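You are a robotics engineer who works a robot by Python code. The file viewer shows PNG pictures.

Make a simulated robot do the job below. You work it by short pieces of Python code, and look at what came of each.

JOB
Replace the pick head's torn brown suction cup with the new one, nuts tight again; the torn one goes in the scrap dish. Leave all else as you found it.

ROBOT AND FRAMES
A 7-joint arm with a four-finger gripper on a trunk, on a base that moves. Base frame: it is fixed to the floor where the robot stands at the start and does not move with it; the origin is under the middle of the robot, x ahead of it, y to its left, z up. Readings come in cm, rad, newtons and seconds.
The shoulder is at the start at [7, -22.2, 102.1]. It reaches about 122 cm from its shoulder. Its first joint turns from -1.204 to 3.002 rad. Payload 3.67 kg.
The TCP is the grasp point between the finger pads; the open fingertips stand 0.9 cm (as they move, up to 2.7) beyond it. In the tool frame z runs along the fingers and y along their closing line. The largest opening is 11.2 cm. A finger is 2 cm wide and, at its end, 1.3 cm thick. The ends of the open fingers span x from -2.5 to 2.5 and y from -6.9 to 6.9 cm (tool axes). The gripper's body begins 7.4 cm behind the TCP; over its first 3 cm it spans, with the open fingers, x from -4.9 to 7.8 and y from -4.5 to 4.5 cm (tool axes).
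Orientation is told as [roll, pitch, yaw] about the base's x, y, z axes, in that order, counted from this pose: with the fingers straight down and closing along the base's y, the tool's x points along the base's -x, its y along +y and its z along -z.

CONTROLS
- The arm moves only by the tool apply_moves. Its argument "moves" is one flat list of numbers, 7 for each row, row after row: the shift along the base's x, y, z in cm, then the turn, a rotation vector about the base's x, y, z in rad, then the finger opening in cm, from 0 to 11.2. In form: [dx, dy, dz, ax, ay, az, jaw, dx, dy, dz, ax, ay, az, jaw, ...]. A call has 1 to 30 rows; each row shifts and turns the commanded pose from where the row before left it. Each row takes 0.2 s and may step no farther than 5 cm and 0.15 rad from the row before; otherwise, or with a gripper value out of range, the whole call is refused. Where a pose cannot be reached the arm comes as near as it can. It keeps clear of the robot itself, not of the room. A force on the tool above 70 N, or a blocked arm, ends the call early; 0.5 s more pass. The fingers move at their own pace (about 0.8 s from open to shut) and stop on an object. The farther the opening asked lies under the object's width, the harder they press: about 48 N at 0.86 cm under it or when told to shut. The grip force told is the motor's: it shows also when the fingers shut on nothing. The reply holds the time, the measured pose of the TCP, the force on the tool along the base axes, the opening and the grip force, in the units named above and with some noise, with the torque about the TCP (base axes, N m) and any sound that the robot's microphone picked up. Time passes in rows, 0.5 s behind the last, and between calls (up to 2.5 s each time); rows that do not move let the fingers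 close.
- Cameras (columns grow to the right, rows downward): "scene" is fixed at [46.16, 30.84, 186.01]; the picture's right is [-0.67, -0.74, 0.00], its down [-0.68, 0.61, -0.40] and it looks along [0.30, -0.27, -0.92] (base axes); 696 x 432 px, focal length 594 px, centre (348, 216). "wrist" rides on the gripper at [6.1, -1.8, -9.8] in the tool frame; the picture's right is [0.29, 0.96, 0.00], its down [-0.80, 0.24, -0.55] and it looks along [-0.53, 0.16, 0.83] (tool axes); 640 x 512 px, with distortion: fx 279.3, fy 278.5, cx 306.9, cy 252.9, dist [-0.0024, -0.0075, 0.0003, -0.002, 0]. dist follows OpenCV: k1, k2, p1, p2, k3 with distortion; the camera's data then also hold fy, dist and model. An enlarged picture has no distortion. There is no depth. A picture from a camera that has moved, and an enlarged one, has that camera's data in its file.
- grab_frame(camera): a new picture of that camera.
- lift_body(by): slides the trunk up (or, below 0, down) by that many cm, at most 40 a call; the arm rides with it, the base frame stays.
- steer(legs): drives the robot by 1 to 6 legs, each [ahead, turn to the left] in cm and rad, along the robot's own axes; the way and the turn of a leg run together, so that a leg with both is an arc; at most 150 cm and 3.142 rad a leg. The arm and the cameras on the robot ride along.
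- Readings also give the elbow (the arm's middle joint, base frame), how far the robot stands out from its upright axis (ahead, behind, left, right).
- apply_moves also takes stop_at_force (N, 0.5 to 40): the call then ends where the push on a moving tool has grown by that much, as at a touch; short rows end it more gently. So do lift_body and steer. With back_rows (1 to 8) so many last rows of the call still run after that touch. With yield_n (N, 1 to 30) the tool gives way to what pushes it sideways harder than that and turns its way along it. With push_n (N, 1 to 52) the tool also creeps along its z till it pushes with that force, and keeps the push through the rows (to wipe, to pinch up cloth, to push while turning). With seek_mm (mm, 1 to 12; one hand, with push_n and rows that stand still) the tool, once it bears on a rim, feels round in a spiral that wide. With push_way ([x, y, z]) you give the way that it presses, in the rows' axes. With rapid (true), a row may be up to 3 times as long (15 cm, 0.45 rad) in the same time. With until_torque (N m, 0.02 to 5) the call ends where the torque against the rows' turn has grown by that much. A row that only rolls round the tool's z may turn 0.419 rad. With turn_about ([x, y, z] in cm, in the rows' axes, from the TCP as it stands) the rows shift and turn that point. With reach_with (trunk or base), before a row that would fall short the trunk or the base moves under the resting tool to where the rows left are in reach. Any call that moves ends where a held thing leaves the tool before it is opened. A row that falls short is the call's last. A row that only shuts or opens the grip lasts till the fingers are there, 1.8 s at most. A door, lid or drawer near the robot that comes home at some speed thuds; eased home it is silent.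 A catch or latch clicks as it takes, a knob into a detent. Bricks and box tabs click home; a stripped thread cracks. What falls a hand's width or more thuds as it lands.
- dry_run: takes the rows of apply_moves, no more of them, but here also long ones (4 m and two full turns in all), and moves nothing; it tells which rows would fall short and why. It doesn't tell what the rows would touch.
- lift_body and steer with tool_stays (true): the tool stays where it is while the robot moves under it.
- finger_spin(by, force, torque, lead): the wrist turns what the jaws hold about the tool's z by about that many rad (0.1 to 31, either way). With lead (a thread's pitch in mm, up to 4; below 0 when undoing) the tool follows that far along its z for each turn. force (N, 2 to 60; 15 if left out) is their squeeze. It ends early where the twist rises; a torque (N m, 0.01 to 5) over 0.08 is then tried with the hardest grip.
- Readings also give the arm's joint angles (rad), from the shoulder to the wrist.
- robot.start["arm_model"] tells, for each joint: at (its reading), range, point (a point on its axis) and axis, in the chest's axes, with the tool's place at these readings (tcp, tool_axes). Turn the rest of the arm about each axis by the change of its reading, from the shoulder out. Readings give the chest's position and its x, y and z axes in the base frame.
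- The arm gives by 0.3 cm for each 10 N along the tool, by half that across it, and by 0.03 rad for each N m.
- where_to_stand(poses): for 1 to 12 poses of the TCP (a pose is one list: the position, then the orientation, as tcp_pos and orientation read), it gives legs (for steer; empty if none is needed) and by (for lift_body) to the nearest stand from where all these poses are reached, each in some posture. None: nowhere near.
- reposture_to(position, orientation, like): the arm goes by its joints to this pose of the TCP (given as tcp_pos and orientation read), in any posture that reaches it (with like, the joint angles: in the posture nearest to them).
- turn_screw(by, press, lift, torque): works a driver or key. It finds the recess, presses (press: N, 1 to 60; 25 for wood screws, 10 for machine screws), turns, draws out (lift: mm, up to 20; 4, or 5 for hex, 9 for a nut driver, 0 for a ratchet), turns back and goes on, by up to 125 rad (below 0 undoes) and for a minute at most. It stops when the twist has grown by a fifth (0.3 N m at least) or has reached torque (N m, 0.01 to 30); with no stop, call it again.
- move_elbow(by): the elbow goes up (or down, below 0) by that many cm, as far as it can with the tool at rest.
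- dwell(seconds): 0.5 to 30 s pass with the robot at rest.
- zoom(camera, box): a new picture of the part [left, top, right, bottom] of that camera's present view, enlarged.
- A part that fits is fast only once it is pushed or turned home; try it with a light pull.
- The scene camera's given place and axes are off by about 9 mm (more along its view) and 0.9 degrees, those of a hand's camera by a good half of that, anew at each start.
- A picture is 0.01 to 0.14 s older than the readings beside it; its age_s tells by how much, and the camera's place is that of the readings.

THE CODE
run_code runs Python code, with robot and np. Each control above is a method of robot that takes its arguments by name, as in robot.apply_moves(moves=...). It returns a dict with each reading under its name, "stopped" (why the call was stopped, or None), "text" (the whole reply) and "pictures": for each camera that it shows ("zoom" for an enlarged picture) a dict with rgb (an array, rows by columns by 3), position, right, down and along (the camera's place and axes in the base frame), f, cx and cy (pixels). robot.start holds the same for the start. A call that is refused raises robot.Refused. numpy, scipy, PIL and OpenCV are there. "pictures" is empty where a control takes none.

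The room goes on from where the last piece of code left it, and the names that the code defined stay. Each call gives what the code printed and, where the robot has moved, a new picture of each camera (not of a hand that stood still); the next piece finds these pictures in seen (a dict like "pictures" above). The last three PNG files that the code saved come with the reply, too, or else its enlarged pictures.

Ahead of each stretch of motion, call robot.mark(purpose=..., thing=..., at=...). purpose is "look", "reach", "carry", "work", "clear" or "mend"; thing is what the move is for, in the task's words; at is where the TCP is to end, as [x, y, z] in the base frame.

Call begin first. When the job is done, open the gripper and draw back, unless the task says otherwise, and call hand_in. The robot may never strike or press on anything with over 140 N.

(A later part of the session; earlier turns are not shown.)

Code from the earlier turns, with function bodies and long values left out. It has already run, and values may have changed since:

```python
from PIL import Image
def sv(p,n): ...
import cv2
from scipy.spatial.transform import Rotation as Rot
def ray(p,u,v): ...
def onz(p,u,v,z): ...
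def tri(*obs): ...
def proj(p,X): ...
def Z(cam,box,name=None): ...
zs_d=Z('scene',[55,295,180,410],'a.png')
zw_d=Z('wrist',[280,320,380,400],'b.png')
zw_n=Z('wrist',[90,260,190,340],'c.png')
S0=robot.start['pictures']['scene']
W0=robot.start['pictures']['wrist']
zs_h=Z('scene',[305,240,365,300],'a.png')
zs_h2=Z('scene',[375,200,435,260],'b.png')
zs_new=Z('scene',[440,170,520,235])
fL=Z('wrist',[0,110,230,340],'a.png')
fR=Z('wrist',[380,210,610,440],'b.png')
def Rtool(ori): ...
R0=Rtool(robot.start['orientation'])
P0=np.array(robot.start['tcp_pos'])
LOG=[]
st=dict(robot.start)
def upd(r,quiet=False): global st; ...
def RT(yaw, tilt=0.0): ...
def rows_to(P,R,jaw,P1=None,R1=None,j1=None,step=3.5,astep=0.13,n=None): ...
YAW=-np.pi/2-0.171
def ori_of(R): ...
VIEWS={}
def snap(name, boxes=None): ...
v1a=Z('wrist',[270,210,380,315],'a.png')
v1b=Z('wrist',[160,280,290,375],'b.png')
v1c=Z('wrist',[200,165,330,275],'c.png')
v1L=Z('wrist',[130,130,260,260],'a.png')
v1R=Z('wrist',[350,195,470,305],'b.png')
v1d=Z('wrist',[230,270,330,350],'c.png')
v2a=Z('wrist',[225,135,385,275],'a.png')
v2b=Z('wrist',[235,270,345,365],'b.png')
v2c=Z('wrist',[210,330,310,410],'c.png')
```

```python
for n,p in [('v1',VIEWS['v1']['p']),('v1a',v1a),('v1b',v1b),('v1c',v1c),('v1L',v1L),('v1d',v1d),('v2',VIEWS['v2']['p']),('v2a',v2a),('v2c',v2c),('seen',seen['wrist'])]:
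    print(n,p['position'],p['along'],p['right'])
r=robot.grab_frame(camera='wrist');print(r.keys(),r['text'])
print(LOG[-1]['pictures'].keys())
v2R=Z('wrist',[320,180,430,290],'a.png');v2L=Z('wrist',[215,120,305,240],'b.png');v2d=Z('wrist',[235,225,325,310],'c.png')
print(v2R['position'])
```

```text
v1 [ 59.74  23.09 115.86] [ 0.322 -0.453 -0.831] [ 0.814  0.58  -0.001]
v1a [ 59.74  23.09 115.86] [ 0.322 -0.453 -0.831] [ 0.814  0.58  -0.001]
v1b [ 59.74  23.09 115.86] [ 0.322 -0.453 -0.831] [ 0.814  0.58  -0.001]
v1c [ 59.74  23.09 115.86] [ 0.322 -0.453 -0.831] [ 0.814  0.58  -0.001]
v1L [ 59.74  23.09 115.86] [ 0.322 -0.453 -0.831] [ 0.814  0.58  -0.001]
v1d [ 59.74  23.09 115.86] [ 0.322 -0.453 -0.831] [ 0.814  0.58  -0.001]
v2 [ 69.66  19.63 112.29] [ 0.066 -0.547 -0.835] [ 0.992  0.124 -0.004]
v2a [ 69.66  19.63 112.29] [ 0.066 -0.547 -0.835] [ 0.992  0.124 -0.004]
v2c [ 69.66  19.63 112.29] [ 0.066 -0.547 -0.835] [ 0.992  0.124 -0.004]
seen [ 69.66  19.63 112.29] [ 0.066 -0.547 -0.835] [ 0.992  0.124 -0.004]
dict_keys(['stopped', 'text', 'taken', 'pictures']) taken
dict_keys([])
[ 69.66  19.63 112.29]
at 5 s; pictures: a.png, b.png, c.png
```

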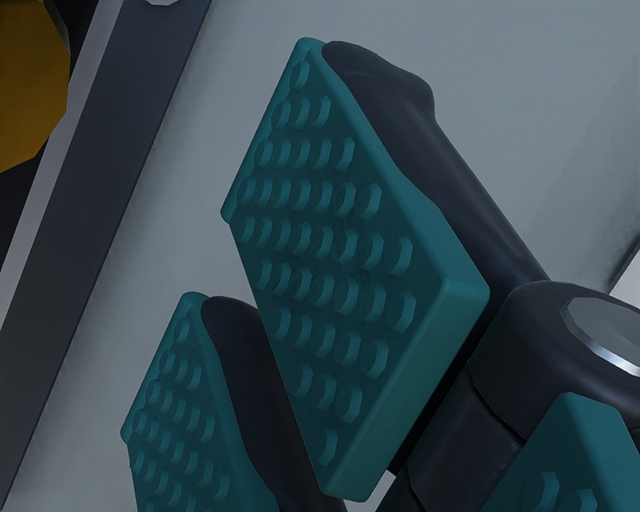

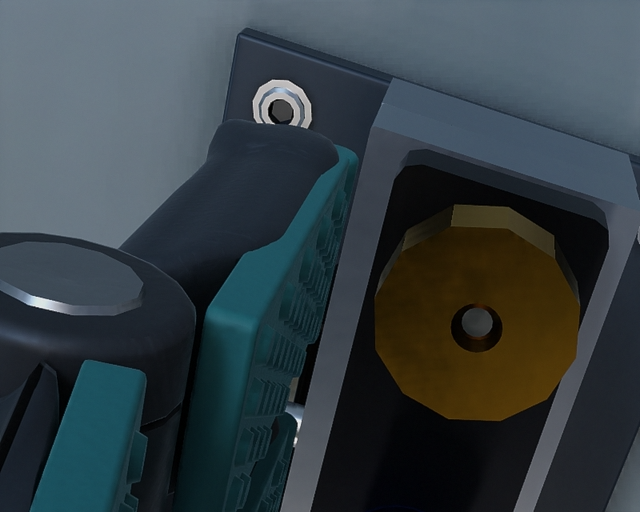

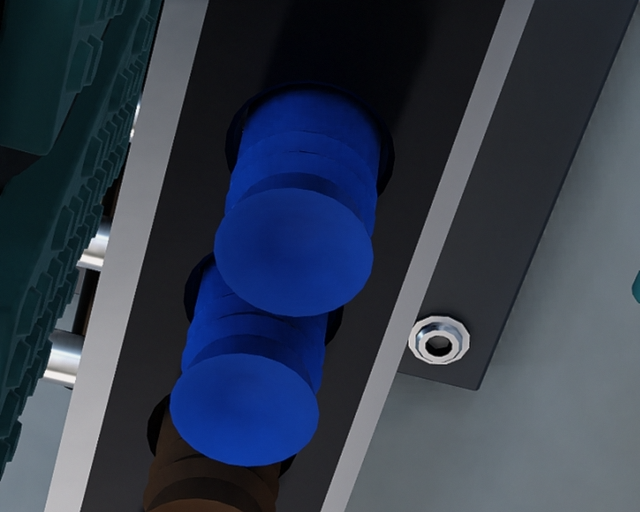

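```python
from scipy.optimize import least_squares
def Cm(p): 
    M=np.array([p['right'],p['down'],p['along']]).T; u,s,vt=np.linalg.svd(M); return u@vt
for k,v in VIEWS.items(): print(k,v['R'].T@(v['p']['position']-v['P']),Rot.from_matrix(v['R'].T@Cm(v['p'])).as_rotvec())
print(R0.T@(W0['position']-P0),Rot.from_matrix(R0.T@Cm(W0)).as_rotvec())
CT=np.mean([v['R'].T@(v['p']['position']-v['P']) for v in VIEWS.values()]+[R0.T@(W0['position']-P0)],0)
CR=Rot.from_matrix([v['R'].T@Cm(v['p']) for v in VIEWS.values()]+[R0.T@Cm(W0)]).mean().as_matrix()
def toolpose(p):
    R=Cm(p)@CR.T; return p['position']-R@CT,R
def isS(p): return p['position'][2]>170
def fix(p,c=None):
    c=CAL if c is None else c
    k=c[6:12] if isS(p) else c[:6]
    M=Cm(p);q=dict(p);q['position']=p['position']+M@k[:3];M2=M@Rot.from_rotvec(k[3:]).as_matrix()
    q['right'],q['down'],q['along']=M2.T; return q
OBS={
'A':[(zs_h,299,221),(v1a,390,291),(v2L,477,327),(v2a,290.5,226)],
'B':[(zs_h2,400,146),(v1b,297.5,399),(v2c,216.5,234)],
'sA':[(zs_h,299,224),(v1a,388.5,284),(v2L,477,321)],
'c1':[(zs_h,478,105),(v1d,438,213),(v2d,294,252)],
'c2':[(zs_h,565,53),(v1d,324,296),(v2d,244.5,409.5)],
'c3':[(zs_h2,146,290),(v1d,217,373),(v2b,160,247.5)],
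'c4':[(zs_h2,231,240),(v1d,117,445),(v2b,125.5,357.5)],
'barFL':[(zs_h,297,363),(v1a,362,91),(v2L,373,126),(zw_n,301,243)],
'barFLb':[(zs_h,301,402),(v1a,349,9),(v2L,394,77),(zw_n,378,139)],
'barBL':[(zs_h,204,216),(v1a,505,229),(v2a,431,124),(zw_n,274,373)],
'boltFL':[(v1c,461,118),(v2L,282,111)],
'baseFL':[(v1c,464,37),(v2L,243,28)],
'newtop':[(zs_new,348,143),(v2c,168.5,354)],
'nb1':[(zs_new,277,357),(v1b,101,194)],
'nb2':[(zs_new,289,331),(v1b,76,241)],
'l1':[(zs_d,312,361),(zw_d,487,262)],'l2':[(zs_d,462,273),(zw_d,282,194)],'l3':[(zs_d,329,369),(zw_d,478,206)],'l4':[(zs_d,477,281),(zw_d,279,139)],
}
# finger tip corners: (pic,u,v,xi,side,opening)
FO=[(fL,443,69,2.5,-1,11.19),(fL,439,188,.5,-1,11.19),(fL,437,234,-.5,-1,11.19),(fL,434,324,-2.5,-1,11.19),
(fR,218,35,2.5,1,11.19),(fR,164,117,.5,1,11.19),(fR,139,152,-.5,1,11.19),(fR,96,217,-2.5,1,11.19),
(v1L,426,60,2.5,-1,8.16),(v1L,401,250,.5,-1,8.16),(v1L,390,323,-.5,-1,8.16),(v1L,370,470,-2.5,-1,8.16),
(v1R,323,42,2.5,1,8.16),(v1R,228,219,.5,1,8.16),(v1R,187,291,-.5,1,8.16),(v1R,108,434,-2.5,1,8.16),
(v2R,301,36,2.5,1,4.56),(v2R,219,217,.5,1,4.56),(v2R,184,290,-.5,1,4.56),(v2R,119,438,-2.5,1,4.56),(v2L,360,152,2.5,-1,4.56),(v2L,298,416,-.5,-1,4.56)]
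def bundle(level=[('A','B'),('c1','c2'),('c1','c4')],verbose=True):
    global CAL,PT,TIP
    names=list(OBS);ws=sorted({f[5] for f in FO})
    x0=np.r_[np.zeros(12),0,0,0,[2.]*len(ws),np.concatenate([tri(*OBS[n])[0] for n in names])]
    k=15+len(ws)
    def res(x,show=False):
        c=x[:12];out=[c[:3]/.3,c[3:6]/.006,c[6:9]/.7,c[9:12]/.01,x[12:15]/.08]
        X=dict(zip(names,x[k:].reshape(-1,3)))
        for n in names:
            es=[]
            for p,u,v in OBS[n]:
                d=np.linalg.norm(X[n]-p['position'])
                e=(proj(fix(p,c),X[n])-[u,v])/p['f']*d; es.append(e); out.append(e/(.02+.0003*d))
            if show: print(n,X[n],np.round(np.linalg.norm(es,axis=1),2))
        es=[]
        for p,u,v,xi,s,w in FO:
            P,R=toolpose(p);xx=xi+np.sign(xi)*(x[12] if abs(xi)>1 else x[13])
            e=(proj(fix(p,c),P+R@[xx,s*(w/2+x[14]),x[15+ws.index(w)]])-[u,v])/p['f']*13; out.append(e/.03);es.append(np.linalg.norm(e))
        if show: print(np.round(es,2))
        out.append([(x[15+ws.index(11.19)]-.9)/.06])
        for a,b in level: out.append([(X[a][2]-X[b][2])/.02])
        return np.concatenate(out)
    s=least_squares(res,x0,loss='soft_l1');x=s.x
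    if verbose: res(x,True)
    CAL=x[:12];PT=dict(zip(names,x[k:].reshape(-1,3)));TIP=dict(zip(ws,x[15:k]))
    print('cal',CAL,'pad',x[12:15],TIP,'cam in tool',CT+CR@CAL[:3])
bundle()
```

```text
v1 [ 6.06  -1.541 -9.864] [-0.503 -0.376  1.239]
v2 [ 6.173 -1.55  -9.657] [-0.503 -0.377  1.242]
[ 5.907 -1.711 -9.658] [-0.507 -0.374  1.239]
A [69.731 13.621 97.365] [0.02 0.11 0.01 0.01]
B [67.155 -2.043 97.362] [0.01 0.03 0.12]
sA [69.713 13.644 97.292] [0.04 0.06 0.04]
c1 [68.979  9.081 97.881] [0.02 0.08 0.04]
c2 [68.618  6.874 97.882] [0.01 0.06 0.06]
c3 [68.257  4.674 97.875] [0.01 0.06 0.07]
c4 [67.891  2.479 97.879] [0.01 0.05 0.09]
barFL [68.005 15.281 94.646] [0.01 0.19 0.02 0.03]
barFLb [68.008 15.31  91.48 ] [0.03 0.14 0.05 0.07]
barBL [71.919 14.681 94.636] [0.06 0.25 0.02 0.03]
boltFL [65.32  13.195 85.868] [0.07 0.08]
baseFL [64.357 14.606 85.178] [0.04 0.03]
newtop [ 64.958 -17.824  89.445] [0.12 0.02]
nb1 [ 62.833 -14.048  84.674] [0.04 0.01]
nb2 [ 62.806 -13.969  86.671] [0.04 0.01]
l1 [80.559 51.335 87.314] [0.04 0.02]
l2 [79.435 44.43  87.284] [0.03 0.01]
l3 [80.504 51.358 85.35 ] [0. 0.]
l4 [79.358 44.415 85.378] [0.02 0.01]
[0.07 0.08 0.05 0.09 0.02 0.06 0.02 0.03 0.03 0.04 0.01 0.03 0.03 0.03
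 0.03 0.01 0.02 0.02 0.02 0.03 0.02 0.01]
cal [-0.222  0.004  0.555  0.012  0.011 -0.012  0.864  0.124  0.605 -0.006
 -0.01  -0.009] pad [-0.018 -0.033 -0.013] {4.56: np.float64(2.539192608778655), 8.16: np.float64(1.9866273732680928), 11.19: np.float64(0.8718827066453864)} cam in tool [ 5.684 -1.724 -9.266]
at 5 s; pictures: none, as the robot has not moved
```

```python
for i in range(4):
    r=upd(robot.dwell(seconds=0.5)); p=robot.grab_frame(camera='wrist')['pictures']['wrist']
    P,R=toolpose(p); print('   cam',p['position'],P,np.round(ori_of(R),4), r['chest position'])
v2L2=Z('wrist',[215,120,305,240],'b.png')
```

```text
t 5.5 pos [70.15, 13.33, 102.6] ori [-0.003, 0.003, -1.736] F [0.4, -0.3, -0.4] T [0.01, -0.02, -0.02] w 4.56 gf 0.0 stop None q [2.159, 0.225, 1.25, 1.573, 2.154, 1.424, -0.197]
   cam [ 69.66  19.64 112.28] [ 70.198  13.451 102.526] [-0.004  0.003 -1.738] [0.05, -0.0, 102.18]
t 6.0 pos [70.16, 13.33, 102.59] ori [-0.003, 0.003, -1.736] F [0.3, -0.7, 0.0] T [0.0, 0.0, 0.01] w 4.56 gf 0.0 stop None q [2.159, 0.225, 1.25, 1.573, 2.154, 1.424, -0.197]
   cam [ 69.66  19.64 112.27] [ 70.197  13.451 102.517] [-0.004  0.003 -1.738] [0.05, -0.0, 102.18]
t 6.5 pos [70.15, 13.33, 102.6] ori [-0.003, 0.003, -1.736] F [0.1, 0.4, 0.4] T [0.02, -0.01, 0.0] w 4.56 gf 0.0 stop None q [2.159, 0.225, 1.25, 1.573, 2.154, 1.424, -0.197]
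   cam [ 69.66  19.64 112.27] [ 70.197  13.451 102.516] [-0.004  0.003 -1.738] [0.05, -0.0, 102.18]
t 7.0 pos [70.15, 13.33, 102.6] ori [-0.003, 0.003, -1.736] F [0.2, 0.0, 0.3] T [0.02, -0.01, -0.05] w 4.56 gf 0.1 stop None q [2.159, 0.225, 1.25, 1.573, 2.154, 1.424, -0.197]
   cam [ 69.66  19.64 112.27] [ 70.198  13.451 102.516] [-0.004  0.003 -1.738] [0.05, -0.0, 102.18]
at 7 s; pictures: scene, wrist, b.png
```

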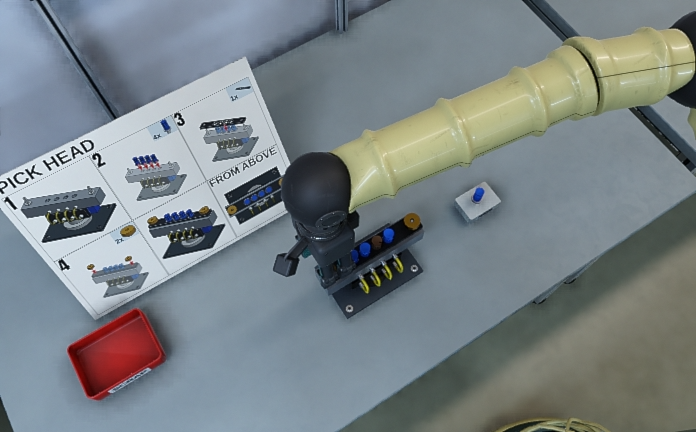

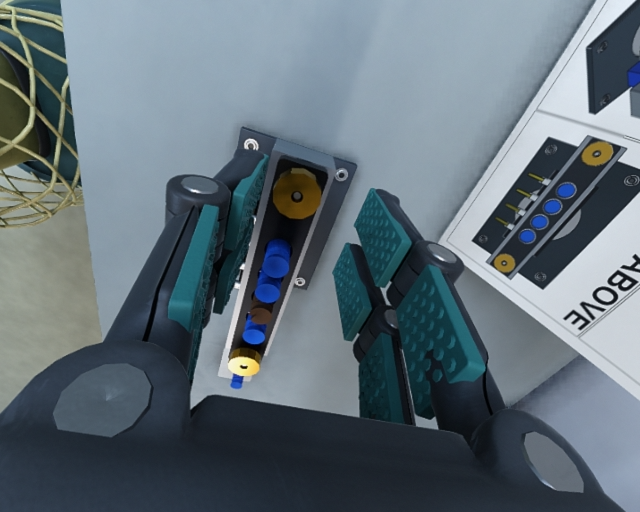

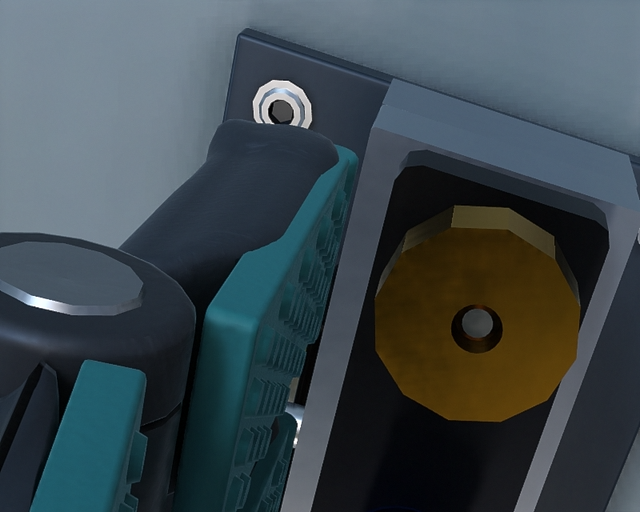

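```python
CT=np.array([6.1,-1.77,-9.78])
def key(p): return tuple(np.round(p['position'],2))
DV={}
def fix(p,c=None,dv=None):
    c=CAL if c is None else c; dv=DV if dv is None else dv
    k=c[6:12] if isS(p) else c[:6]
    k=k+dv.get(key(p),0)
    M=Cm(p);q=dict(p);q['position']=p['position']+M@k[:3];M2=M@Rot.from_rotvec(k[3:]).as_matrix()
    q['right'],q['down'],q['along']=M2.T; return q
def bundle(level=[('A','B'),('c1','c2'),('c1','c4')],verbose=True,sv_=.08):
    global CAL,PT,TIP,DV
    names=list(OBS);ws=sorted({f[5] for f in FO});vs=sorted({key(o[0]) for n in names for o in OBS[n] if not isS(o[0])})
    x0=np.r_[np.zeros(12),0,0,0,[2.]*len(ws),np.zeros(6*len(vs)),np.concatenate([tri(*OBS[n])[0] for n in names])]
    k0=15+len(ws);k=k0+6*len(vs)
    def res(x,show=False):
        c=x[:12];out=[c[:3]/[.25,.25,.45],c[3:6]/.006,c[6:9]/.7,c[9:12]/.01,x[12:15]/.08]
        D=x[k0:k].reshape(-1,6);dv=dict(zip(vs,D));out+= [(D[:,:3]/sv_).ravel(),(D[:,3:]/(sv_/40)).ravel()]
        X=dict(zip(names,x[k:].reshape(-1,3)));ca={}
        def F(p,b):
            if (id(p),b) not in ca: ca[id(p),b]=fix(p,c,dv if b else {})
            return ca[id(p),b]
        for n in names:
            es=[]
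            for p,u,v in OBS[n]:
                d=np.linalg.norm(X[n]-p['position'])
                e=(proj(F(p,1),X[n])-[u,v])/p['f']*d; es.append(e); out.append(e/(.012+.0003*d))
            if show: print(n,X[n],np.round(np.linalg.norm(es,axis=1),2))
        es=[]
        for p,u,v,xi,s,w in FO:
            P,R=toolpose(p);xx=xi+np.sign(xi)*(x[12] if abs(xi)>1 else x[13])
            e=(proj(F(p,0),P+R@[xx,s*(w/2+x[14]),x[15+ws.index(w)]])-[u,v])/p['f']*13; out.append(e/.03);es.append(np.linalg.norm(e))
        if show: print(np.round(es,2)); print(dv)
        out.append([(x[15+ws.index(11.19)]-.9)/.06])
        for a,b in level: out.append([(X[a][2]-X[b][2])/.02])
        return np.concatenate(out)
    s=least_squares(res,x0,loss='soft_l1',x_scale='jac',max_nfev=40);x=s.x
    if verbose: res(x,True)
    CAL=x[:12];PT=dict(zip(names,x[k:].reshape(-1,3)));TIP=dict(zip(ws,x[15:k0]));DV=dict(zip(vs,x[k0:k].reshape(-1,6)))
    print('cost',s.cost,'cal',CAL,'pad',x[12:15],TIP,'cam in tool',CT+CR@CAL[:3])
OBS['barFL']=[(zs_h,297,363),(v2L,373,126),(zw_n,301,243)]
bundle()
def overlay(p,pts,name,lines=()):
    im=np.ascontiguousarray(p['rgb']).copy();q=fix(p)
    for X in pts:
        u,v=proj(q,X); cv2.drawMarker(im,(int(round(u)),int(round(v))),(255,0,0),cv2.MARKER_CROSS,9,1)
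    for L in lines:
        uv=np.array([proj(q,X) for X in L]); cv2.polylines(im,[np.round(uv*8).astype(np.int32)],False,(0,255,0),1,cv2.LINE_AA,3)
    Image.fromarray(im).save(name)
overlay(v1a,PT.values(),'a.png');overlay(v2a,PT.values(),'b.png')
```

```text
A [69.901 13.482 97.333] [0.02 0.01 0.   0.  ]
B [67.184 -2.283 97.335] [0.01 0.   0.  ]
sA [69.895 13.484 97.134] [0.01 0.   0.  ]
c1 [69.113  8.92  97.82 ] [0.01 0.   0.  ]
c2 [68.733  6.701 97.82 ] [0.01 0.   0.  ]
c3 [68.351  4.483 97.819] [0.01 0.   0.  ]
c4 [67.964  2.263 97.82 ] [0.01 0.   0.  ]
barFL [68.174 15.162 94.758] [0.03 0.   0.  ]
barFLb [68.17  15.184 91.58 ] [0.01 0.01 0.   0.02]
barBL [72.046 14.557 94.851] [0.06 0.05 0.02 0.02]
boltFL [65.421 12.978 85.63 ] [0.01 0.01]
baseFL [64.463 14.387 84.913] [0.03 0.02]
newtop [ 64.865 -18.075  89.728] [0.03 0.01]
nb1 [ 62.713 -14.285  84.776] [0.02 0.01]
nb2 [ 62.689 -14.205  86.766] [0.02 0.01]
l1 [80.929 51.124 87.701] [0.05 0.02]
l2 [79.761 44.239 87.66 ] [0.02 0.01]
l3 [80.877 51.132 85.756] [0. 0.]
l4 [79.681 44.214 85.774] [0.01 0.01]
[0.   0.01 0.01 0.02 0.02 0.04 0.02 0.01 0.01 0.01 0.02 0.   0.03 0.01
 0.   0.02 0.01 0.01 0.01 0.02 0.01 0.01]
{(np.float64(38.77), np.float64(28.26), np.float64(121.15)): array([ 0.005,  0.011, -0.009, -0.001, -0.   ,  0.001]), (np.float64(59.74), np.float64(23.09), np.float64(115.86)): array([ 0.023, -0.057,  0.01 ,  0.002, -0.001, -0.001]), (np.float64(69.66), np.float64(19.63), np.float64(112.29)): array([-0.002,  0.064,  0.003, -0.001,  0.001, -0.   ])}
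cost 14.814764593982453 cal [ 0.028 -0.066  0.599  0.003  0.003 -0.008  0.476  0.344  0.167 -0.001
 -0.005 -0.001] pad [ 0.01  -0.033  0.005] {4.56: np.float64(2.564640181215579), 8.16: np.float64(2.022357115370754), 11.19: np.float64(0.8897664329645568)} cam in tool [ 5.843 -1.664 -9.245]
at 7 s; pictures: a.png, b.png
```

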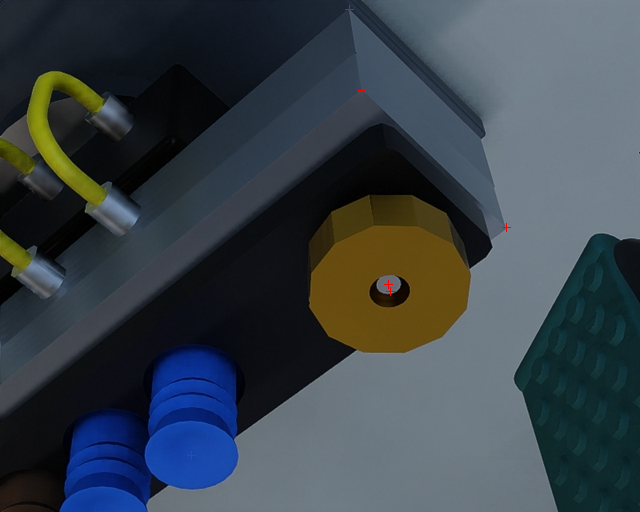

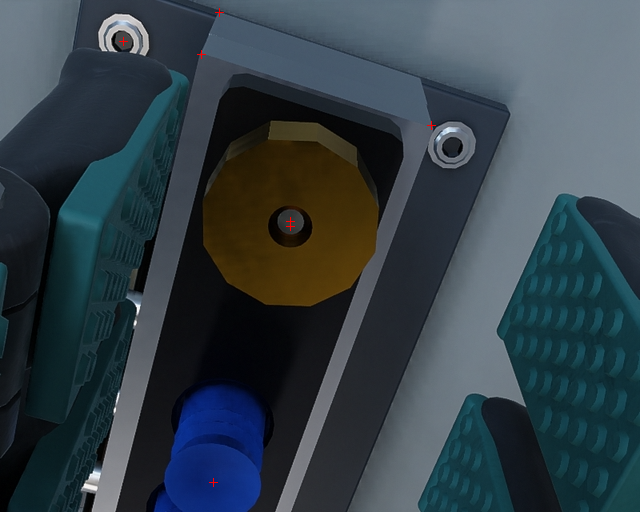

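```python
U=PT['A']-PT['B'];U[2]=0;U/=np.linalg.norm(U);V=np.array([U[1],-U[0],0]);C0=(PT['A']+PT['B'])/2
YAW=-np.pi/2-np.arctan2(U[0],U[1]);print(U,V,C0,YAW)
def loc(X): return np.array([(X-C0)@U,(X-C0)@V,X[2]])
def circ(C,r,z=None,n=48):
    C=np.array(C,float)
    if z is not None:C[2]=z
    return [C+r*np.array([np.cos(t),np.sin(t),0]) for t in np.linspace(0,2*np.pi,n+1)]
q=fix(v1a);zt=PT['A'][2]
for uv in [(373,225),(416,227),(452,246),(470,277),(402,352),(360,351),(311,272),(335,242)]:
    X=onz(q,*uv,zt);print(uv,np.linalg.norm(X-PT['A']),np.degrees(np.arctan2(*(loc(X)-loc(PT['A']))[[1,0]])))
def zat(q,uv,X):
    o,d=ray(q,*uv);t=((X-o)[:2]@d[:2])/(d[:2]@d[:2]);return (o+t*d)[2]
print('nut bottom',zat(q,(371,195),onz(q,373,225,zt)),zat(q,(412,196),onz(q,416,227,zt)))
q=fix(v2d);print('cup dia',np.linalg.norm(onz(q,215,245,97.82)-onz(q,373,259,97.82)))
for zp in (95.9,96.1):
    print('hole dia',np.linalg.norm(onz(q,225,148,zp)-onz(q,395,162,zp)))
    qq=fix(v1a);print([loc(onz(qq,*uv,zp)) for uv in [(491,248),(484,261),(356,351),(240,434),(384,149)]])
    qq=fix(v2a);print([loc(onz(qq,*uv,zp)) for uv in [(221,98),(233,86),(390,133),(402,149),(118,510),(276,510)]])
overlay(v1d,[], 'a.png',[circ(PT[c],.95,96.0) for c in ('c1','c2','c3','c4')])
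print(toolpose(v2L2),DV)
```

```text
[0.17  0.985 0.   ] [ 0.985 -0.17   0.   ] [68.543  5.599 97.334] -1.7414643004511885
(373, 225) 1.3715803467278322 -60.679941723803736
(416, 227) 1.3319123361900929 -31.120202003241236
(452, 246) 1.3185525234422921 0.0384764700605402
(470, 277) 1.3298484156822532 31.22423515991326
(402, 352) 1.3220172090359559 121.5248576360403
(360, 351) 1.3396550900085338 152.77181675608867
(311, 272) 1.3715185765336326 -119.11991028010615
(335, 242) 1.371333164692716 -89.40485829582185
nut bottom 96.4606276365992 96.43216576053048
cup dia 1.6284680112875458
hole dia 1.9175838982655757
[array([ 9.277,  1.42 , 95.9  ]), array([ 9.015,  1.555, 95.9  ]), array([ 6.052,  1.524, 95.9  ]), array([ 3.086,  1.52 , 95.9  ]), array([ 9.251, -1.407, 95.9  ])]
[array([ 9.103, -1.489, 95.9  ]), array([ 9.334, -1.358, 95.9  ]), array([ 9.377,  1.171, 95.9  ]), array([ 9.195,  1.437, 95.9  ]), array([ 0.724, -1.462, 95.9  ]), array([ 1.669,  1.509, 95.9  ])]
hole dia 1.893443654862072
[array([ 9.342,  1.287, 96.1  ]), array([ 9.083,  1.421, 96.1  ]), array([ 6.151,  1.39 , 96.1  ]), array([ 3.215,  1.386, 96.1  ]), array([ 9.317, -1.51 , 96.1  ])]
[array([ 9.161, -1.485, 96.1  ]), array([ 9.389, -1.356, 96.1  ]), array([ 9.432,  1.142, 96.1  ]), array([ 9.252,  1.404, 96.1  ]), array([ 0.887, -1.458, 96.1  ]), array([ 1.821,  1.475, 96.1  ])]
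(array([ 70.356,  13.371, 102.462]), array([[ 0.166,  0.986, -0.004],
       [ 0.986, -0.166,  0.004],
       [ 0.003, -0.004, -1.   ]])) {(np.float64(38.77), np.float64(28.26), np.float64(121.15)): array([ 0.005,  0.011, -0.009, -0.001, -0.   ,  0.001]), (np.float64(59.74), np.float64(23.09), np.float64(115.86)): array([ 0.023, -0.057,  0.01 ,  0.002, -0.001, -0.001]), (np.float64(69.66), np.float64(19.63), np.float64(112.29)): array([-0.002,  0.064,  0.003, -0.001,  0.001, -0.   ])}
at 7 s; pictures: a.png
```

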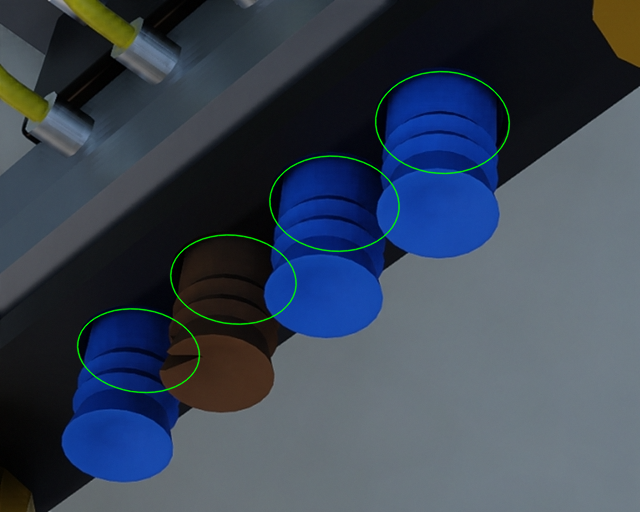

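```python
def cur():
    p=robot.grab_frame(camera='wrist')['pictures']['wrist'];P,R=toolpose(p);return p,P,R
def rel(p,X):
    # point in tool axes, using this view's fitted pose
    a=fix(p);b=fix(p,dv={});P,R=toolpose(p)
    Y=b['position']+Cm(b)@(Cm(a).T@(X-a['position']));return R.T@(Y-P),Y
print(rel(v2L,PT['A']))
Arel=rel(v2L,PT['A'])[1]
p,P,R=cur()
tgt=np.r_[(Arel[:2]+PT['A'][:2])/2,99.05]
r=upd(robot.apply_moves(moves=rows_to(tgt,RT(YAW),3.6,P1=P,R1=R,n=3),stop_at_force=10))
p,P,R=cur();print(tgt,P,ori_of(R))
v3a=Z('wrist',[235,160,375,290],'a.png')
overlay(v3a,[PT['A'],P+R@[0,0,P[2]-PT['A'][2]]],'a.png',[circ(PT['A'],1.35)])
```

```text
(array([ 0.084, -0.481,  5.188]), array([69.877, 13.545, 97.296]))
t 8.9 pos [69.55, 13.46, 99.21] ori [0.002, -0.001, -1.747] F [-0.5, -0.2, -0.6] T [-0.01, 0.0, 0.0] w 3.55 gf 0.1 stop None q [2.14, 0.225, 1.227, 1.616, 2.124, 1.377, -0.157]
[69.889 13.513 99.05 ] [69.654 13.369 99.162] [np.float64(0.0027142608996051365), np.float64(-0.0011436143334628834), np.float64(-1.745983141015226)]
at 9 s; pictures: scene, wrist, a.png
```

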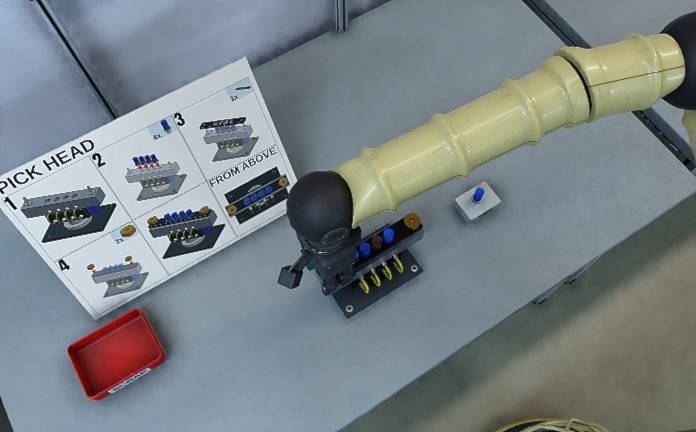

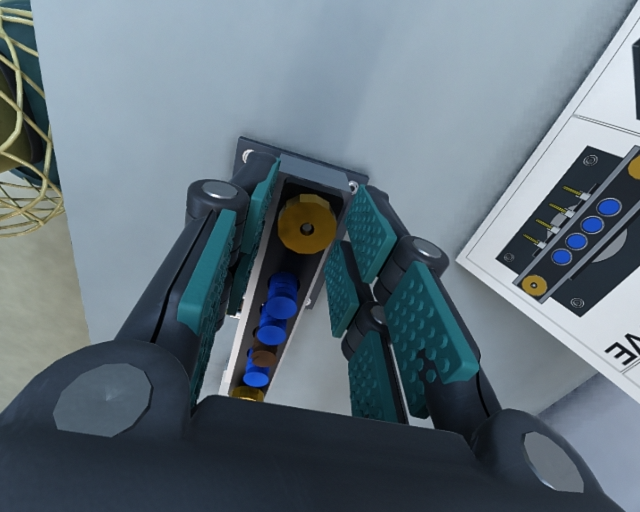

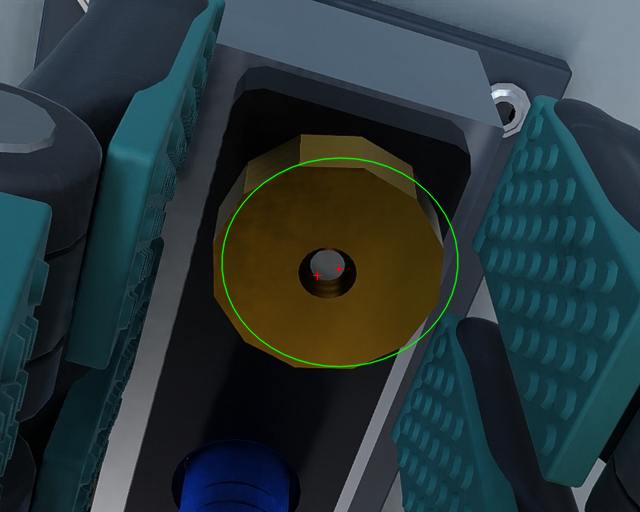

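```python
def repose(p,r):
    P=np.array(r['tcp_pos']);R=Rtool(r['orientation'])
    p.setdefault('orig',{k:p[k] for k in ('position','right','down','along')})
    p['position']=P+R@CT;p['right'],p['down'],p['along']=(R@CR).T;return p
def Z(cam,box,name=None):
    z=dict(robot.zoom(camera=cam,box=[int(round(b)) for b in box])['pictures']['zoom'])
    if cam=='wrist': repose(z,st)
    if name: sv(z,name)
    return z
for p in (zw_d,zw_n,fL,fR): repose(p,robot.start)
for p in (v1a,v1b,v1c,v1d,v1L,v1R): repose(p,LOG[0])
for p in (v2a,v2b,v2c,v2d,v2L,v2R): repose(p,LOG[1])
v3a=Z('wrist',[260,150,380,270],'a.png');v3b=Z('wrist',[225,280,325,395],'b.png')
print(np.array(v3a['rgb']).shape)
```

```text
(512, 640, 3)
at 9 s; pictures: a.png, b.png
```

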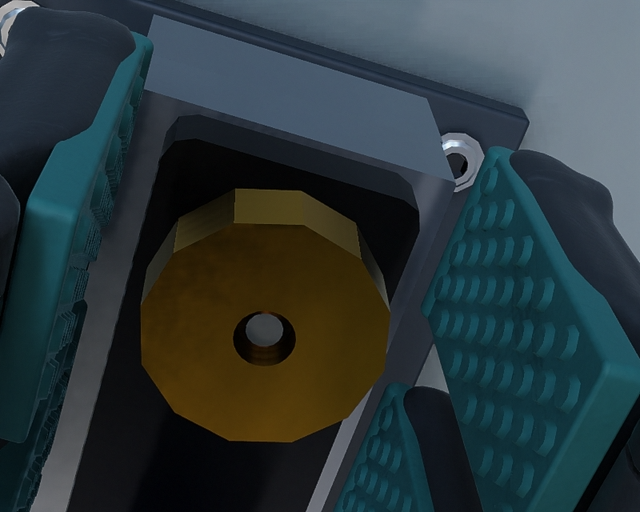

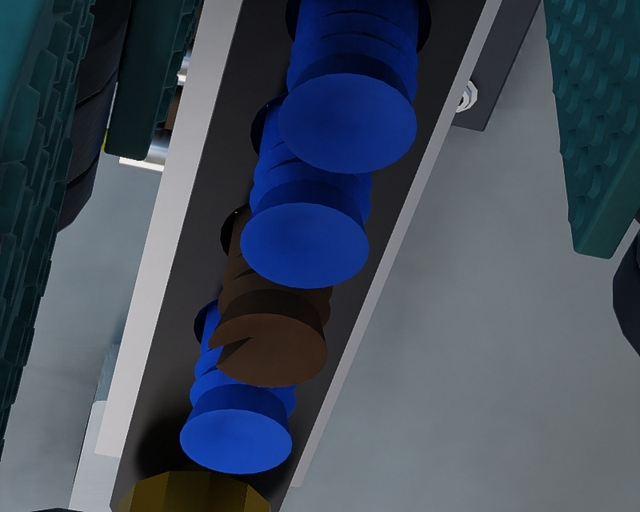

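```python
OBS['A'].append((v3a,264.5,338));OBS['sA'].append((v3a,264.5,329))
for n,uv in [('c1',(347.5,123.5)),('c2',(304.5,245.5)),('c3',(267.5,350)),('c4',(236,441))]: OBS[n].append((v3b,*uv))
OBS['barFL'].append((v1a,362,91));OBS['barFLb'].append((v3a,154,15));OBS['barBL'].append((v3a,455,181))
FO+=[(v3a,493,145,2.5,1,3.55),(v3a,420,313,.5,1,3.55),(v3a,387,382,-.5,1,3.55),(v3a,155,39,2.5,-1,3.55)]
DV={}
bundle(sv_=.03)
print(rel(v3a,PT['A']))
```

```text
A [69.674 13.475 97.44 ] [0.02 0.   0.   0.   0.  ]
B [67.007 -2.242 97.442] [0.01 0.01 0.01]
sA [69.671 13.475 97.241] [0.01 0.01 0.   0.01]
c1 [68.9    8.927 97.919] [0.01 0.01 0.   0.  ]
c2 [68.523  6.715 97.921] [0.02 0.   0.   0.  ]
c3 [68.146  4.508 97.923] [0.02 0.   0.01 0.01]
c4 [67.769  2.29  97.92 ] [0.01 0.01 0.01 0.01]
barFL [67.96  15.154 94.95 ] [0.05 0.   0.01 0.01]
barFLb [67.954 15.167 91.782] [0.01 0.01 0.01 0.02 0.01]
barBL [71.806 14.558 95.054] [0.05 0.05 0.03 0.02 0.01]
boltFL [65.258 12.975 85.917] [0.01 0.  ]
baseFL [64.307 14.369 85.212] [0.04 0.03]
newtop [ 64.761 -17.954  89.926] [0.02 0.01]
nb1 [ 62.634 -14.208  84.934] [0.02 0.01]
nb2 [ 62.6   -14.13   86.909] [0.02 0.01]
l1 [80.59  51.015 87.903] [0.05 0.02]
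l2 [79.442 44.152 87.866] [0.02 0.01]
l3 [80.547 51.025 85.958] [0. 0.]
l4 [79.372 44.127 85.98 ] [0.01 0.01]
[0.01 0.02 0.   0.03 0.03 0.05 0.01 0.01 0.   0.02 0.02 0.   0.03 0.01
 0.01 0.02 0.01 0.01 0.01 0.03 0.   0.01 0.02 0.02 0.02 0.01]
{(np.float64(38.58), np.float64(28.2), np.float64(121.27)): array([ 0.013,  0.013,  0.006, -0.   ,  0.   , -0.   ]), (np.float64(59.51), np.float64(23.05), np.float64(115.78)): array([ 0.007, -0.024, -0.023,  0.   , -0.   , -0.   ]), (np.float64(68.86), np.float64(19.79), np.float64(108.98)): array([ 0.007,  0.04 ,  0.002, -0.   ,  0.   , -0.   ]), (np.float64(69.43), np.float64(19.59), np.float64(112.41)): array([-0.01 ,  0.006,  0.044,  0.   , -0.   ,  0.   ])}
cost 21.848070036465085 cal [-0.001 -0.093  0.621  0.001  0.005 -0.009  0.914  0.731  0.301  0.002
 -0.008 -0.003] pad [ 0.004 -0.032 -0.003] {3.55: np.float64(2.58291184233099), 4.56: np.float64(2.549285237265733), 8.16: np.float64(2.009881999067248), 11.19: np.float64(0.886809080790243)} cam in tool [ 5.844 -1.694 -9.212]
(array([0.071, 0.096, 1.792]), array([69.66 , 13.511, 97.418]))
at 9 s; pictures: none, as the robot has not moved
```

```python
r=upd(robot.apply_moves(moves=[0.11,0.03,-0.2,0,0,0,3.2]))
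robot.mark(purpose='work',thing='left nut',at=[69.67,13.48,100.2])
r=upd(robot.finger_spin(by=-6.28,force=15,torque=1.5,lead=-1.0));print(r['text'])
v4a=Z('wrist',[260,150,380,270],'a.png')
```

```text
t 9.7 pos [69.67, 13.38, 99.06] ori [0.002, -0.001, -1.747] F [0.3, -0.1, 0.3] T [0.0, 0.02, 0.01] w 3.18 gf 0.1 stop None q [2.136, 0.223, 1.225, 1.613, 2.121, 1.374, -0.159]
t 31.4 pos [69.75, 13.54, 99.28] ori [0.004, -0.004, -1.744] F [0.2, 0.5, 0.7] T [-0.04, -0.03, 0.0] w 3.55 gf 0.1 stop None q [2.133, 0.223, 1.236, 1.609, 2.114, 1.388, -0.157]
time_s: 31.4
tcp_pos: [69.75, 13.54, 99.28]
orientation: [0.004, -0.004, -1.744]
wrist_force: [0.2, 0.5, 0.7]
mean force: [-0.16, 0.2, -1.7]
torque: [-0.04, -0.03, 0.0]
grip_width: 3.55
grasp_force: 0.1
joint angles: [2.133, 0.223, 1.236, 1.609, 2.114, 1.388, -0.157]
elbow: [51.13, -30.33, 128.24]
trunk travel left (down, up): [-46.9, 37.1]
robot x, y, heading: [-0.2, -0.12, 0.002]
stands out: [75.1, 28.0, 30.0, 38.6]
chest position: [0.06, -0.0, 102.18]
chest axes: [[1.0, -0.0001, -0.0003], [0.0001, 1.0, 0.0002], [0.0003, -0.0002, 1.0]]
fingers rolled: -6.283
strokes: 4
at 31 s; pictures: scene, wrist, a.png
```

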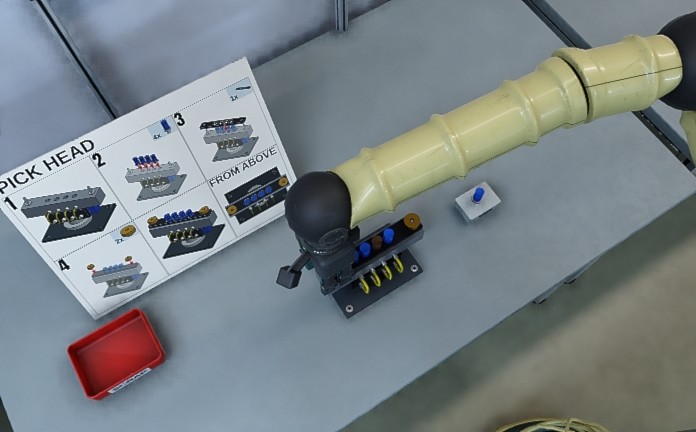

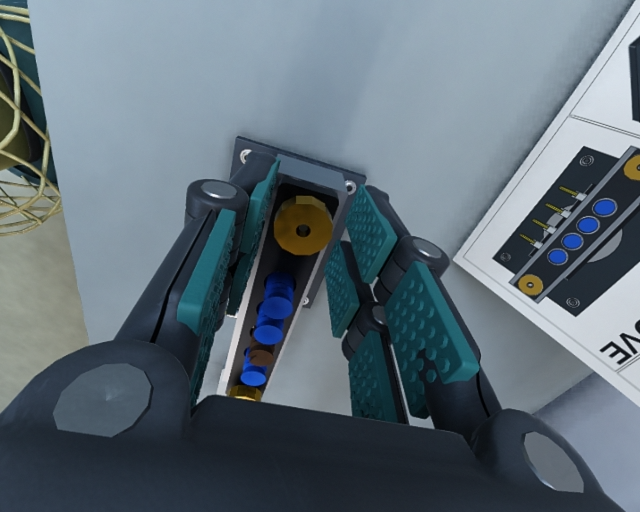

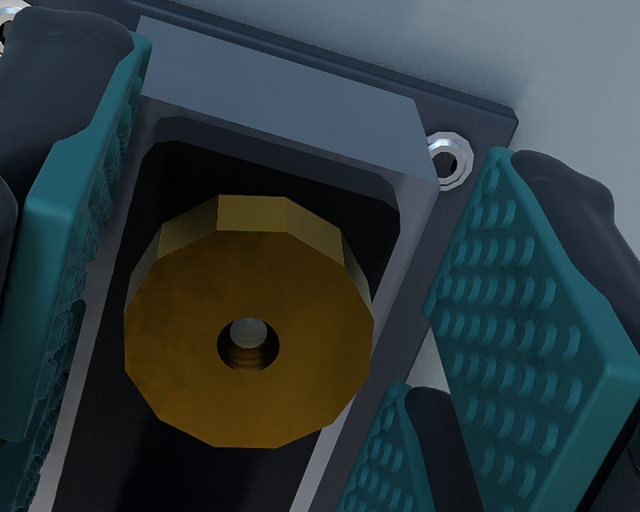

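```python
import time
t0=time.time()
r=upd(robot.finger_spin(by=-18.85,force=15,torque=1.5,lead=-1.0));print(r['text'].split('chest axes')[1]);print(time.time()-t0)
v5a=Z('wrist',[260,150,380,270],'a.png')
```

```text
t 81.8 pos [69.64, 13.37, 100.13] ori [0.005, -0.003, -1.732] F [-0.8, 0.0, -0.9] T [0.04, 0.02, -0.02] w 2.43 gf 48.1 stop it has come off its thread and is still held q [2.14, 0.227, 1.241, 1.607, 2.121, 1.395, -0.173]
: [[1.0, 0.0, -0.0002], [0.0, 1.0, 0.0002], [0.0002, -0.0002, 1.0]]
fingers rolled: -18.85
strokes: 8
stopped: it has come off its thread and is still held
22.387219429016113
at 82 s; pictures: scene, wrist, a.png
```

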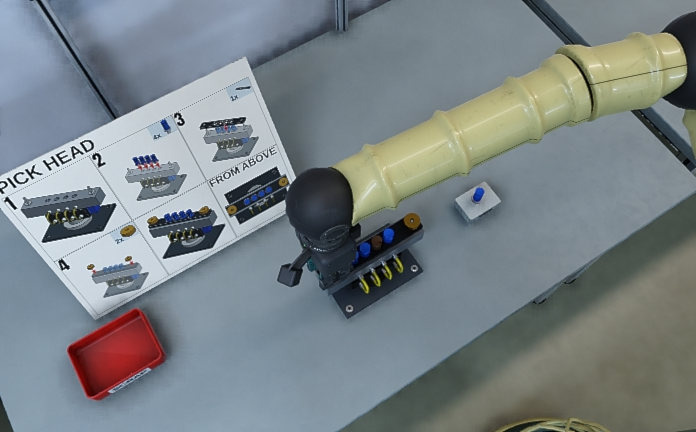

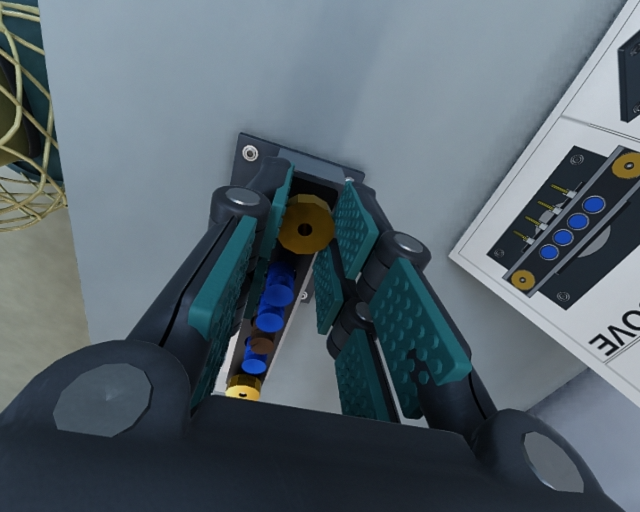

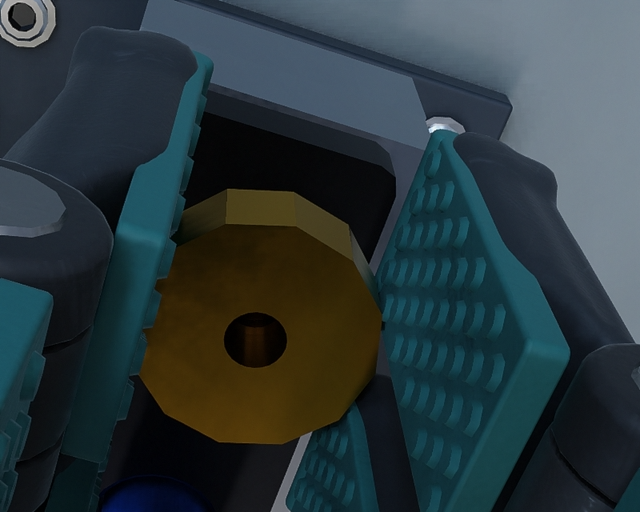

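```python
def now(): return np.array(st['tcp_pos']),Rtool(st['orientation'])
def path(wps,R=None,jaw=0,j1=None,step=3.5,rad=2.0,rspan=(0,1),jspan=(0,1),P1=None,R1=None,ease=True):
    P0_,R0_=now();P0_=P0_ if P1 is None else np.array(P1,float);R0_=R0_ if R1 is None else R1
    W=[P0_]+[np.array(w,float) for w in wps];pts=[W[0]]
    for i in range(1,len(W)-1):
        a=W[i-1]-W[i];b=W[i+1]-W[i];ra=min(rad,np.linalg.norm(a)*.45);rb=min(rad,np.linalg.norm(b)*.45)
        A=W[i]+a/np.linalg.norm(a)*ra;B=W[i]+b/np.linalg.norm(b)*rb
        pts+=[(1-t)**2*A+2*t*(1-t)*W[i]+t*t*B for t in np.linspace(0,1,9)]
    pts=np.array(pts+[W[-1]]);ds=np.diff(pts,axis=0)
    s=np.r_[0,np.cumsum(np.linalg.norm(ds*[1,1,2.2],axis=1))]   # slower on the vertical parts
    w=np.zeros(3) if R is None else Rot.from_matrix(R@R0_.T).as_rotvec()
    n=int(max(np.ceil(s[-1]/step),np.ceil(np.linalg.norm(w)/.13/(rspan[1]-rspan[0])),1));n=min(n,30)
    t=np.linspace(0,1,n+1);Q=np.array([np.interp(t*s[-1],s,pts[:,k]) for k in range(3)]).T
    fr=np.clip((t-rspan[0])/(rspan[1]-rspan[0]),0,1);fj=np.clip((t-jspan[0])/(jspan[1]-jspan[0]),0,1)
    out=[]
    for i in range(n): out+=[*(Q[i+1]-Q[i]),*(w*(fr[i+1]-fr[i])),jaw if j1 is None else j1+(jaw-j1)*fj[i+1]]
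    global LASTQ;LASTQ=Q
    return [float(x) for x in out]
def intool(p,u,v,z):
    q=fix(p,dv={});P,R=toolpose(p);o,d=ray(q,u,v);o=R.T@(o-P);d=R.T@d;return o+d*(z-o[2])/d[2]
for z in (1.7,1.8,1.9): print(intool(v5a,255.5,340,z),np.linalg.norm(intool(v5a,224,224,z)-intool(v5a,288,443,z)),np.linalg.norm(intool(v5a,297,226,z)-intool(v5a,220,442,z)))
offA=dict(st)
P,R=now();parkA=np.array([70.,24.,88.9])
robot.mark(purpose='carry',thing='left nut',at=[70,24,88.1])
m=path([P+[0,0,2.8],[*parkA[:2],P[2]+2.8],parkA],RT(YAW),0,rad=3,rspan=(.15,.9));print(LASTQ)
r=upd(robot.apply_moves(moves=m))
Z('wrist',[260,150,380,270],'a.png');u,v=proj(fix(S0),[70,24,87]);Z('scene',[u-50,v-40,u+50,v+40],'b.png');
```

```text
[0.072 0.001 1.7  ] 2.6826063177484705 2.692064445921828
[0.019 0.016 1.8  ] 2.707191039485687 2.716735846590559
[-0.034  0.032  1.9  ] 2.7317757612229028 2.741407247259291
[[ 69.64   13.37  100.13 ]
 [ 69.64   13.375 101.702]
 [ 69.703  15.231 102.868]
 [ 69.82   18.677 102.93 ]
 [ 69.935  22.081 102.796]
 [ 69.99   23.709 101.47 ]
 [ 70.     24.     99.906]
 [ 70.     24.     98.333]
 [ 70.     24.     96.761]
 [ 70.     24.     95.189]
 [ 70.     24.     93.617]
 [ 70.     24.     92.044]
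 [ 70.     24.     90.472]
 [ 70.     24.     88.9  ]]
t 84.7 pos [70.14, 24.04, 88.84] ori [-0.003, 0.002, -1.741] F [-0.6, 0.3, -1.0] T [0.03, 0.0, -0.03] w 2.43 gf 47.9 stop None q [2.009, 0.024, 1.197, 1.484, 2.061, 1.283, -0.098]
at 85 s; pictures: scene, wrist, a.png, b.png
```

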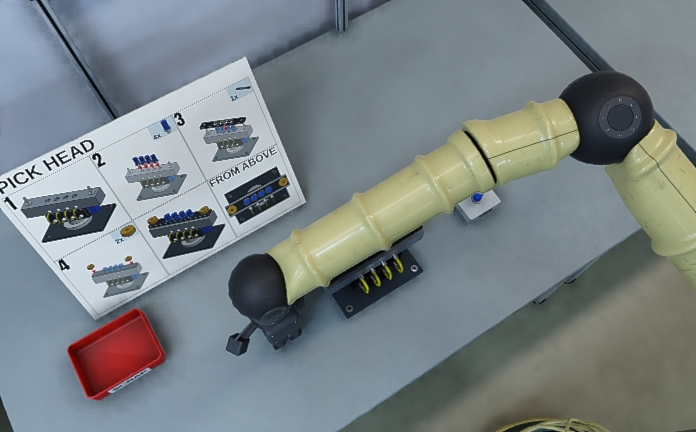

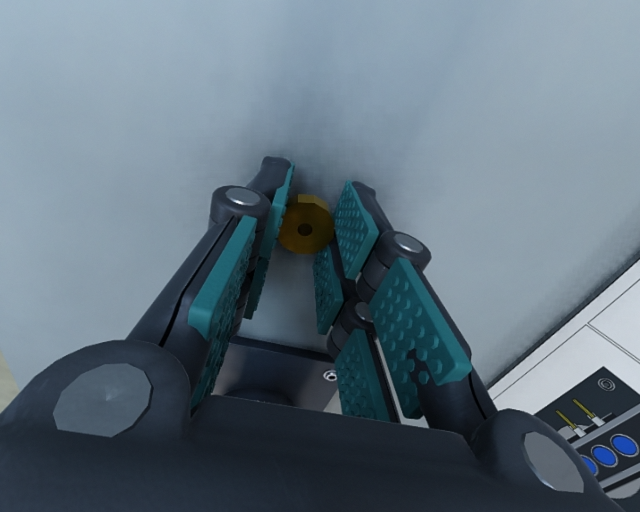

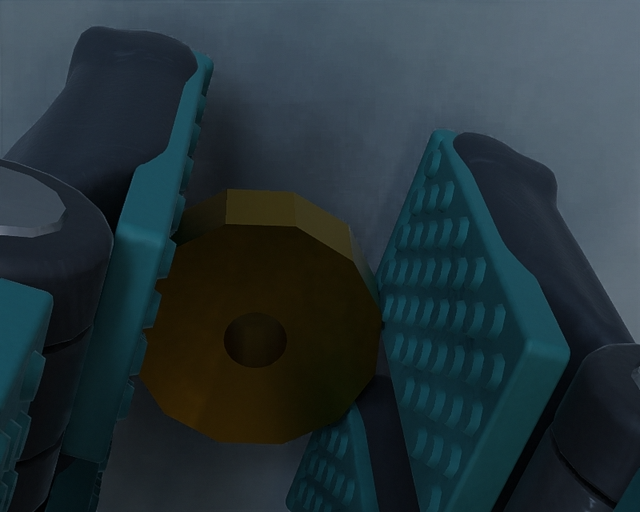

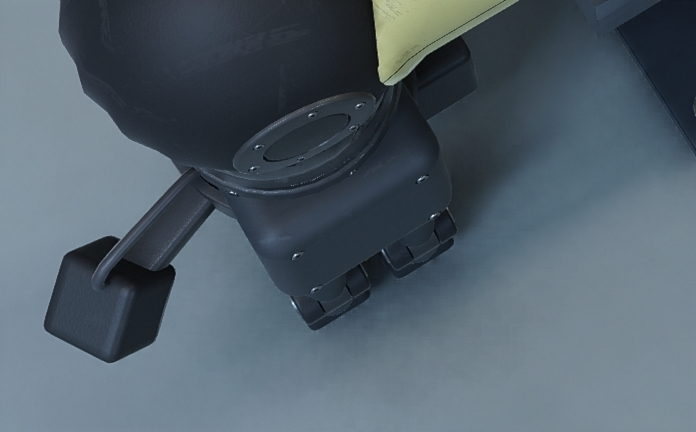

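```python
r=upd(robot.apply_moves(moves=[0,0,-.3,0,0,0,0]+[0,0,-.12,0,0,0,0]*9,stop_at_force=3))
```

```text
t 86.8 pos [70.02, 23.94, 88.0] ori [-0.003, 0.002, -1.739] F [0.4, 0.2, 1.4] T [0.0, 0.01, -0.01] w 2.43 gf 48.0 stop stopped in row 8: the force on the tool changed by as much as was asked; the commanded pose now lies on the row's line, as far along as the tool got q [2.002, 0.023, 1.192, 1.487, 2.054, 1.274, -0.094]
at 87 s; pictures: scene, wrist
```

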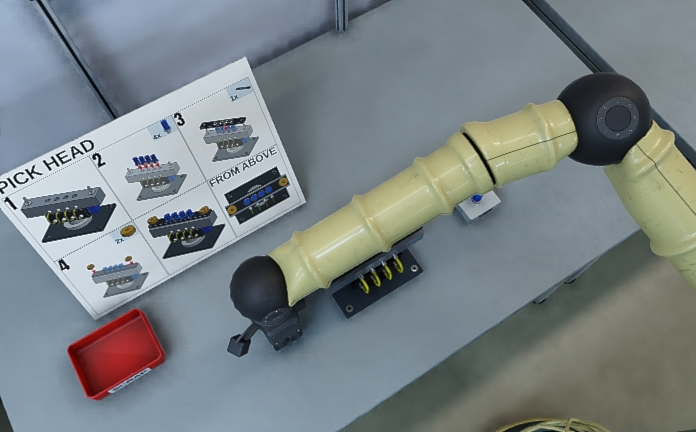

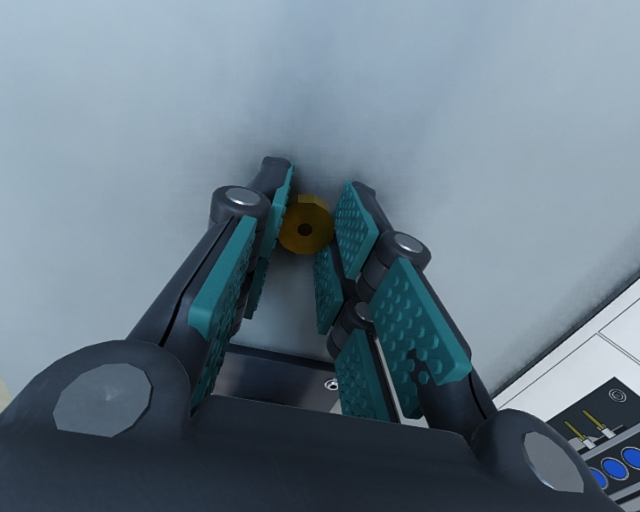

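```python
parkA=np.array(st['tcp_pos'])
robot.mark(purpose='clear',thing='left nut',at=[*parkA[:2],88.0])
r=upd(robot.apply_moves(moves=[0,0,0,0,0,0,3.8]))
pA=Z('wrist',[260,150,380,270],'c.png')
robot.mark(purpose='reach',thing='right nut',at=[67.0,-2.24,99.1])
P,R=now();B=PT['B']
m=path([[*P[:2],102.5],[*B[:2],102.3]],RT(YAW),3.8,rad=3,step=4.5)
r=upd(robot.apply_moves(moves=m))
v6a=Z('wrist',[250,130,370,250],'a.png');v6b=Z('wrist',[220,260,330,360],'b.png')
```

```text
t 87.3 pos [70.04, 23.93, 87.97] ori [-0.003, 0.002, -1.741] F [0.3, 0.0, 0.1] T [0.01, 0.03, -0.01] w 3.77 gf 0.0 stop None q [2.0, 0.023, 1.192, 1.487, 2.054, 1.274, -0.094]
t 90.4 pos [66.93, -2.01, 102.39] ori [0.006, 0.0, -1.738] F [-0.5, 0.7, -0.4] T [-0.04, 0.02, 0.0] w 3.77 gf 0.2 stop None q [2.201, 0.522, 1.23, 1.826, 2.089, 1.447, -0.225]
at 90 s; pictures: scene, wrist, c.png, a.png, b.png
```

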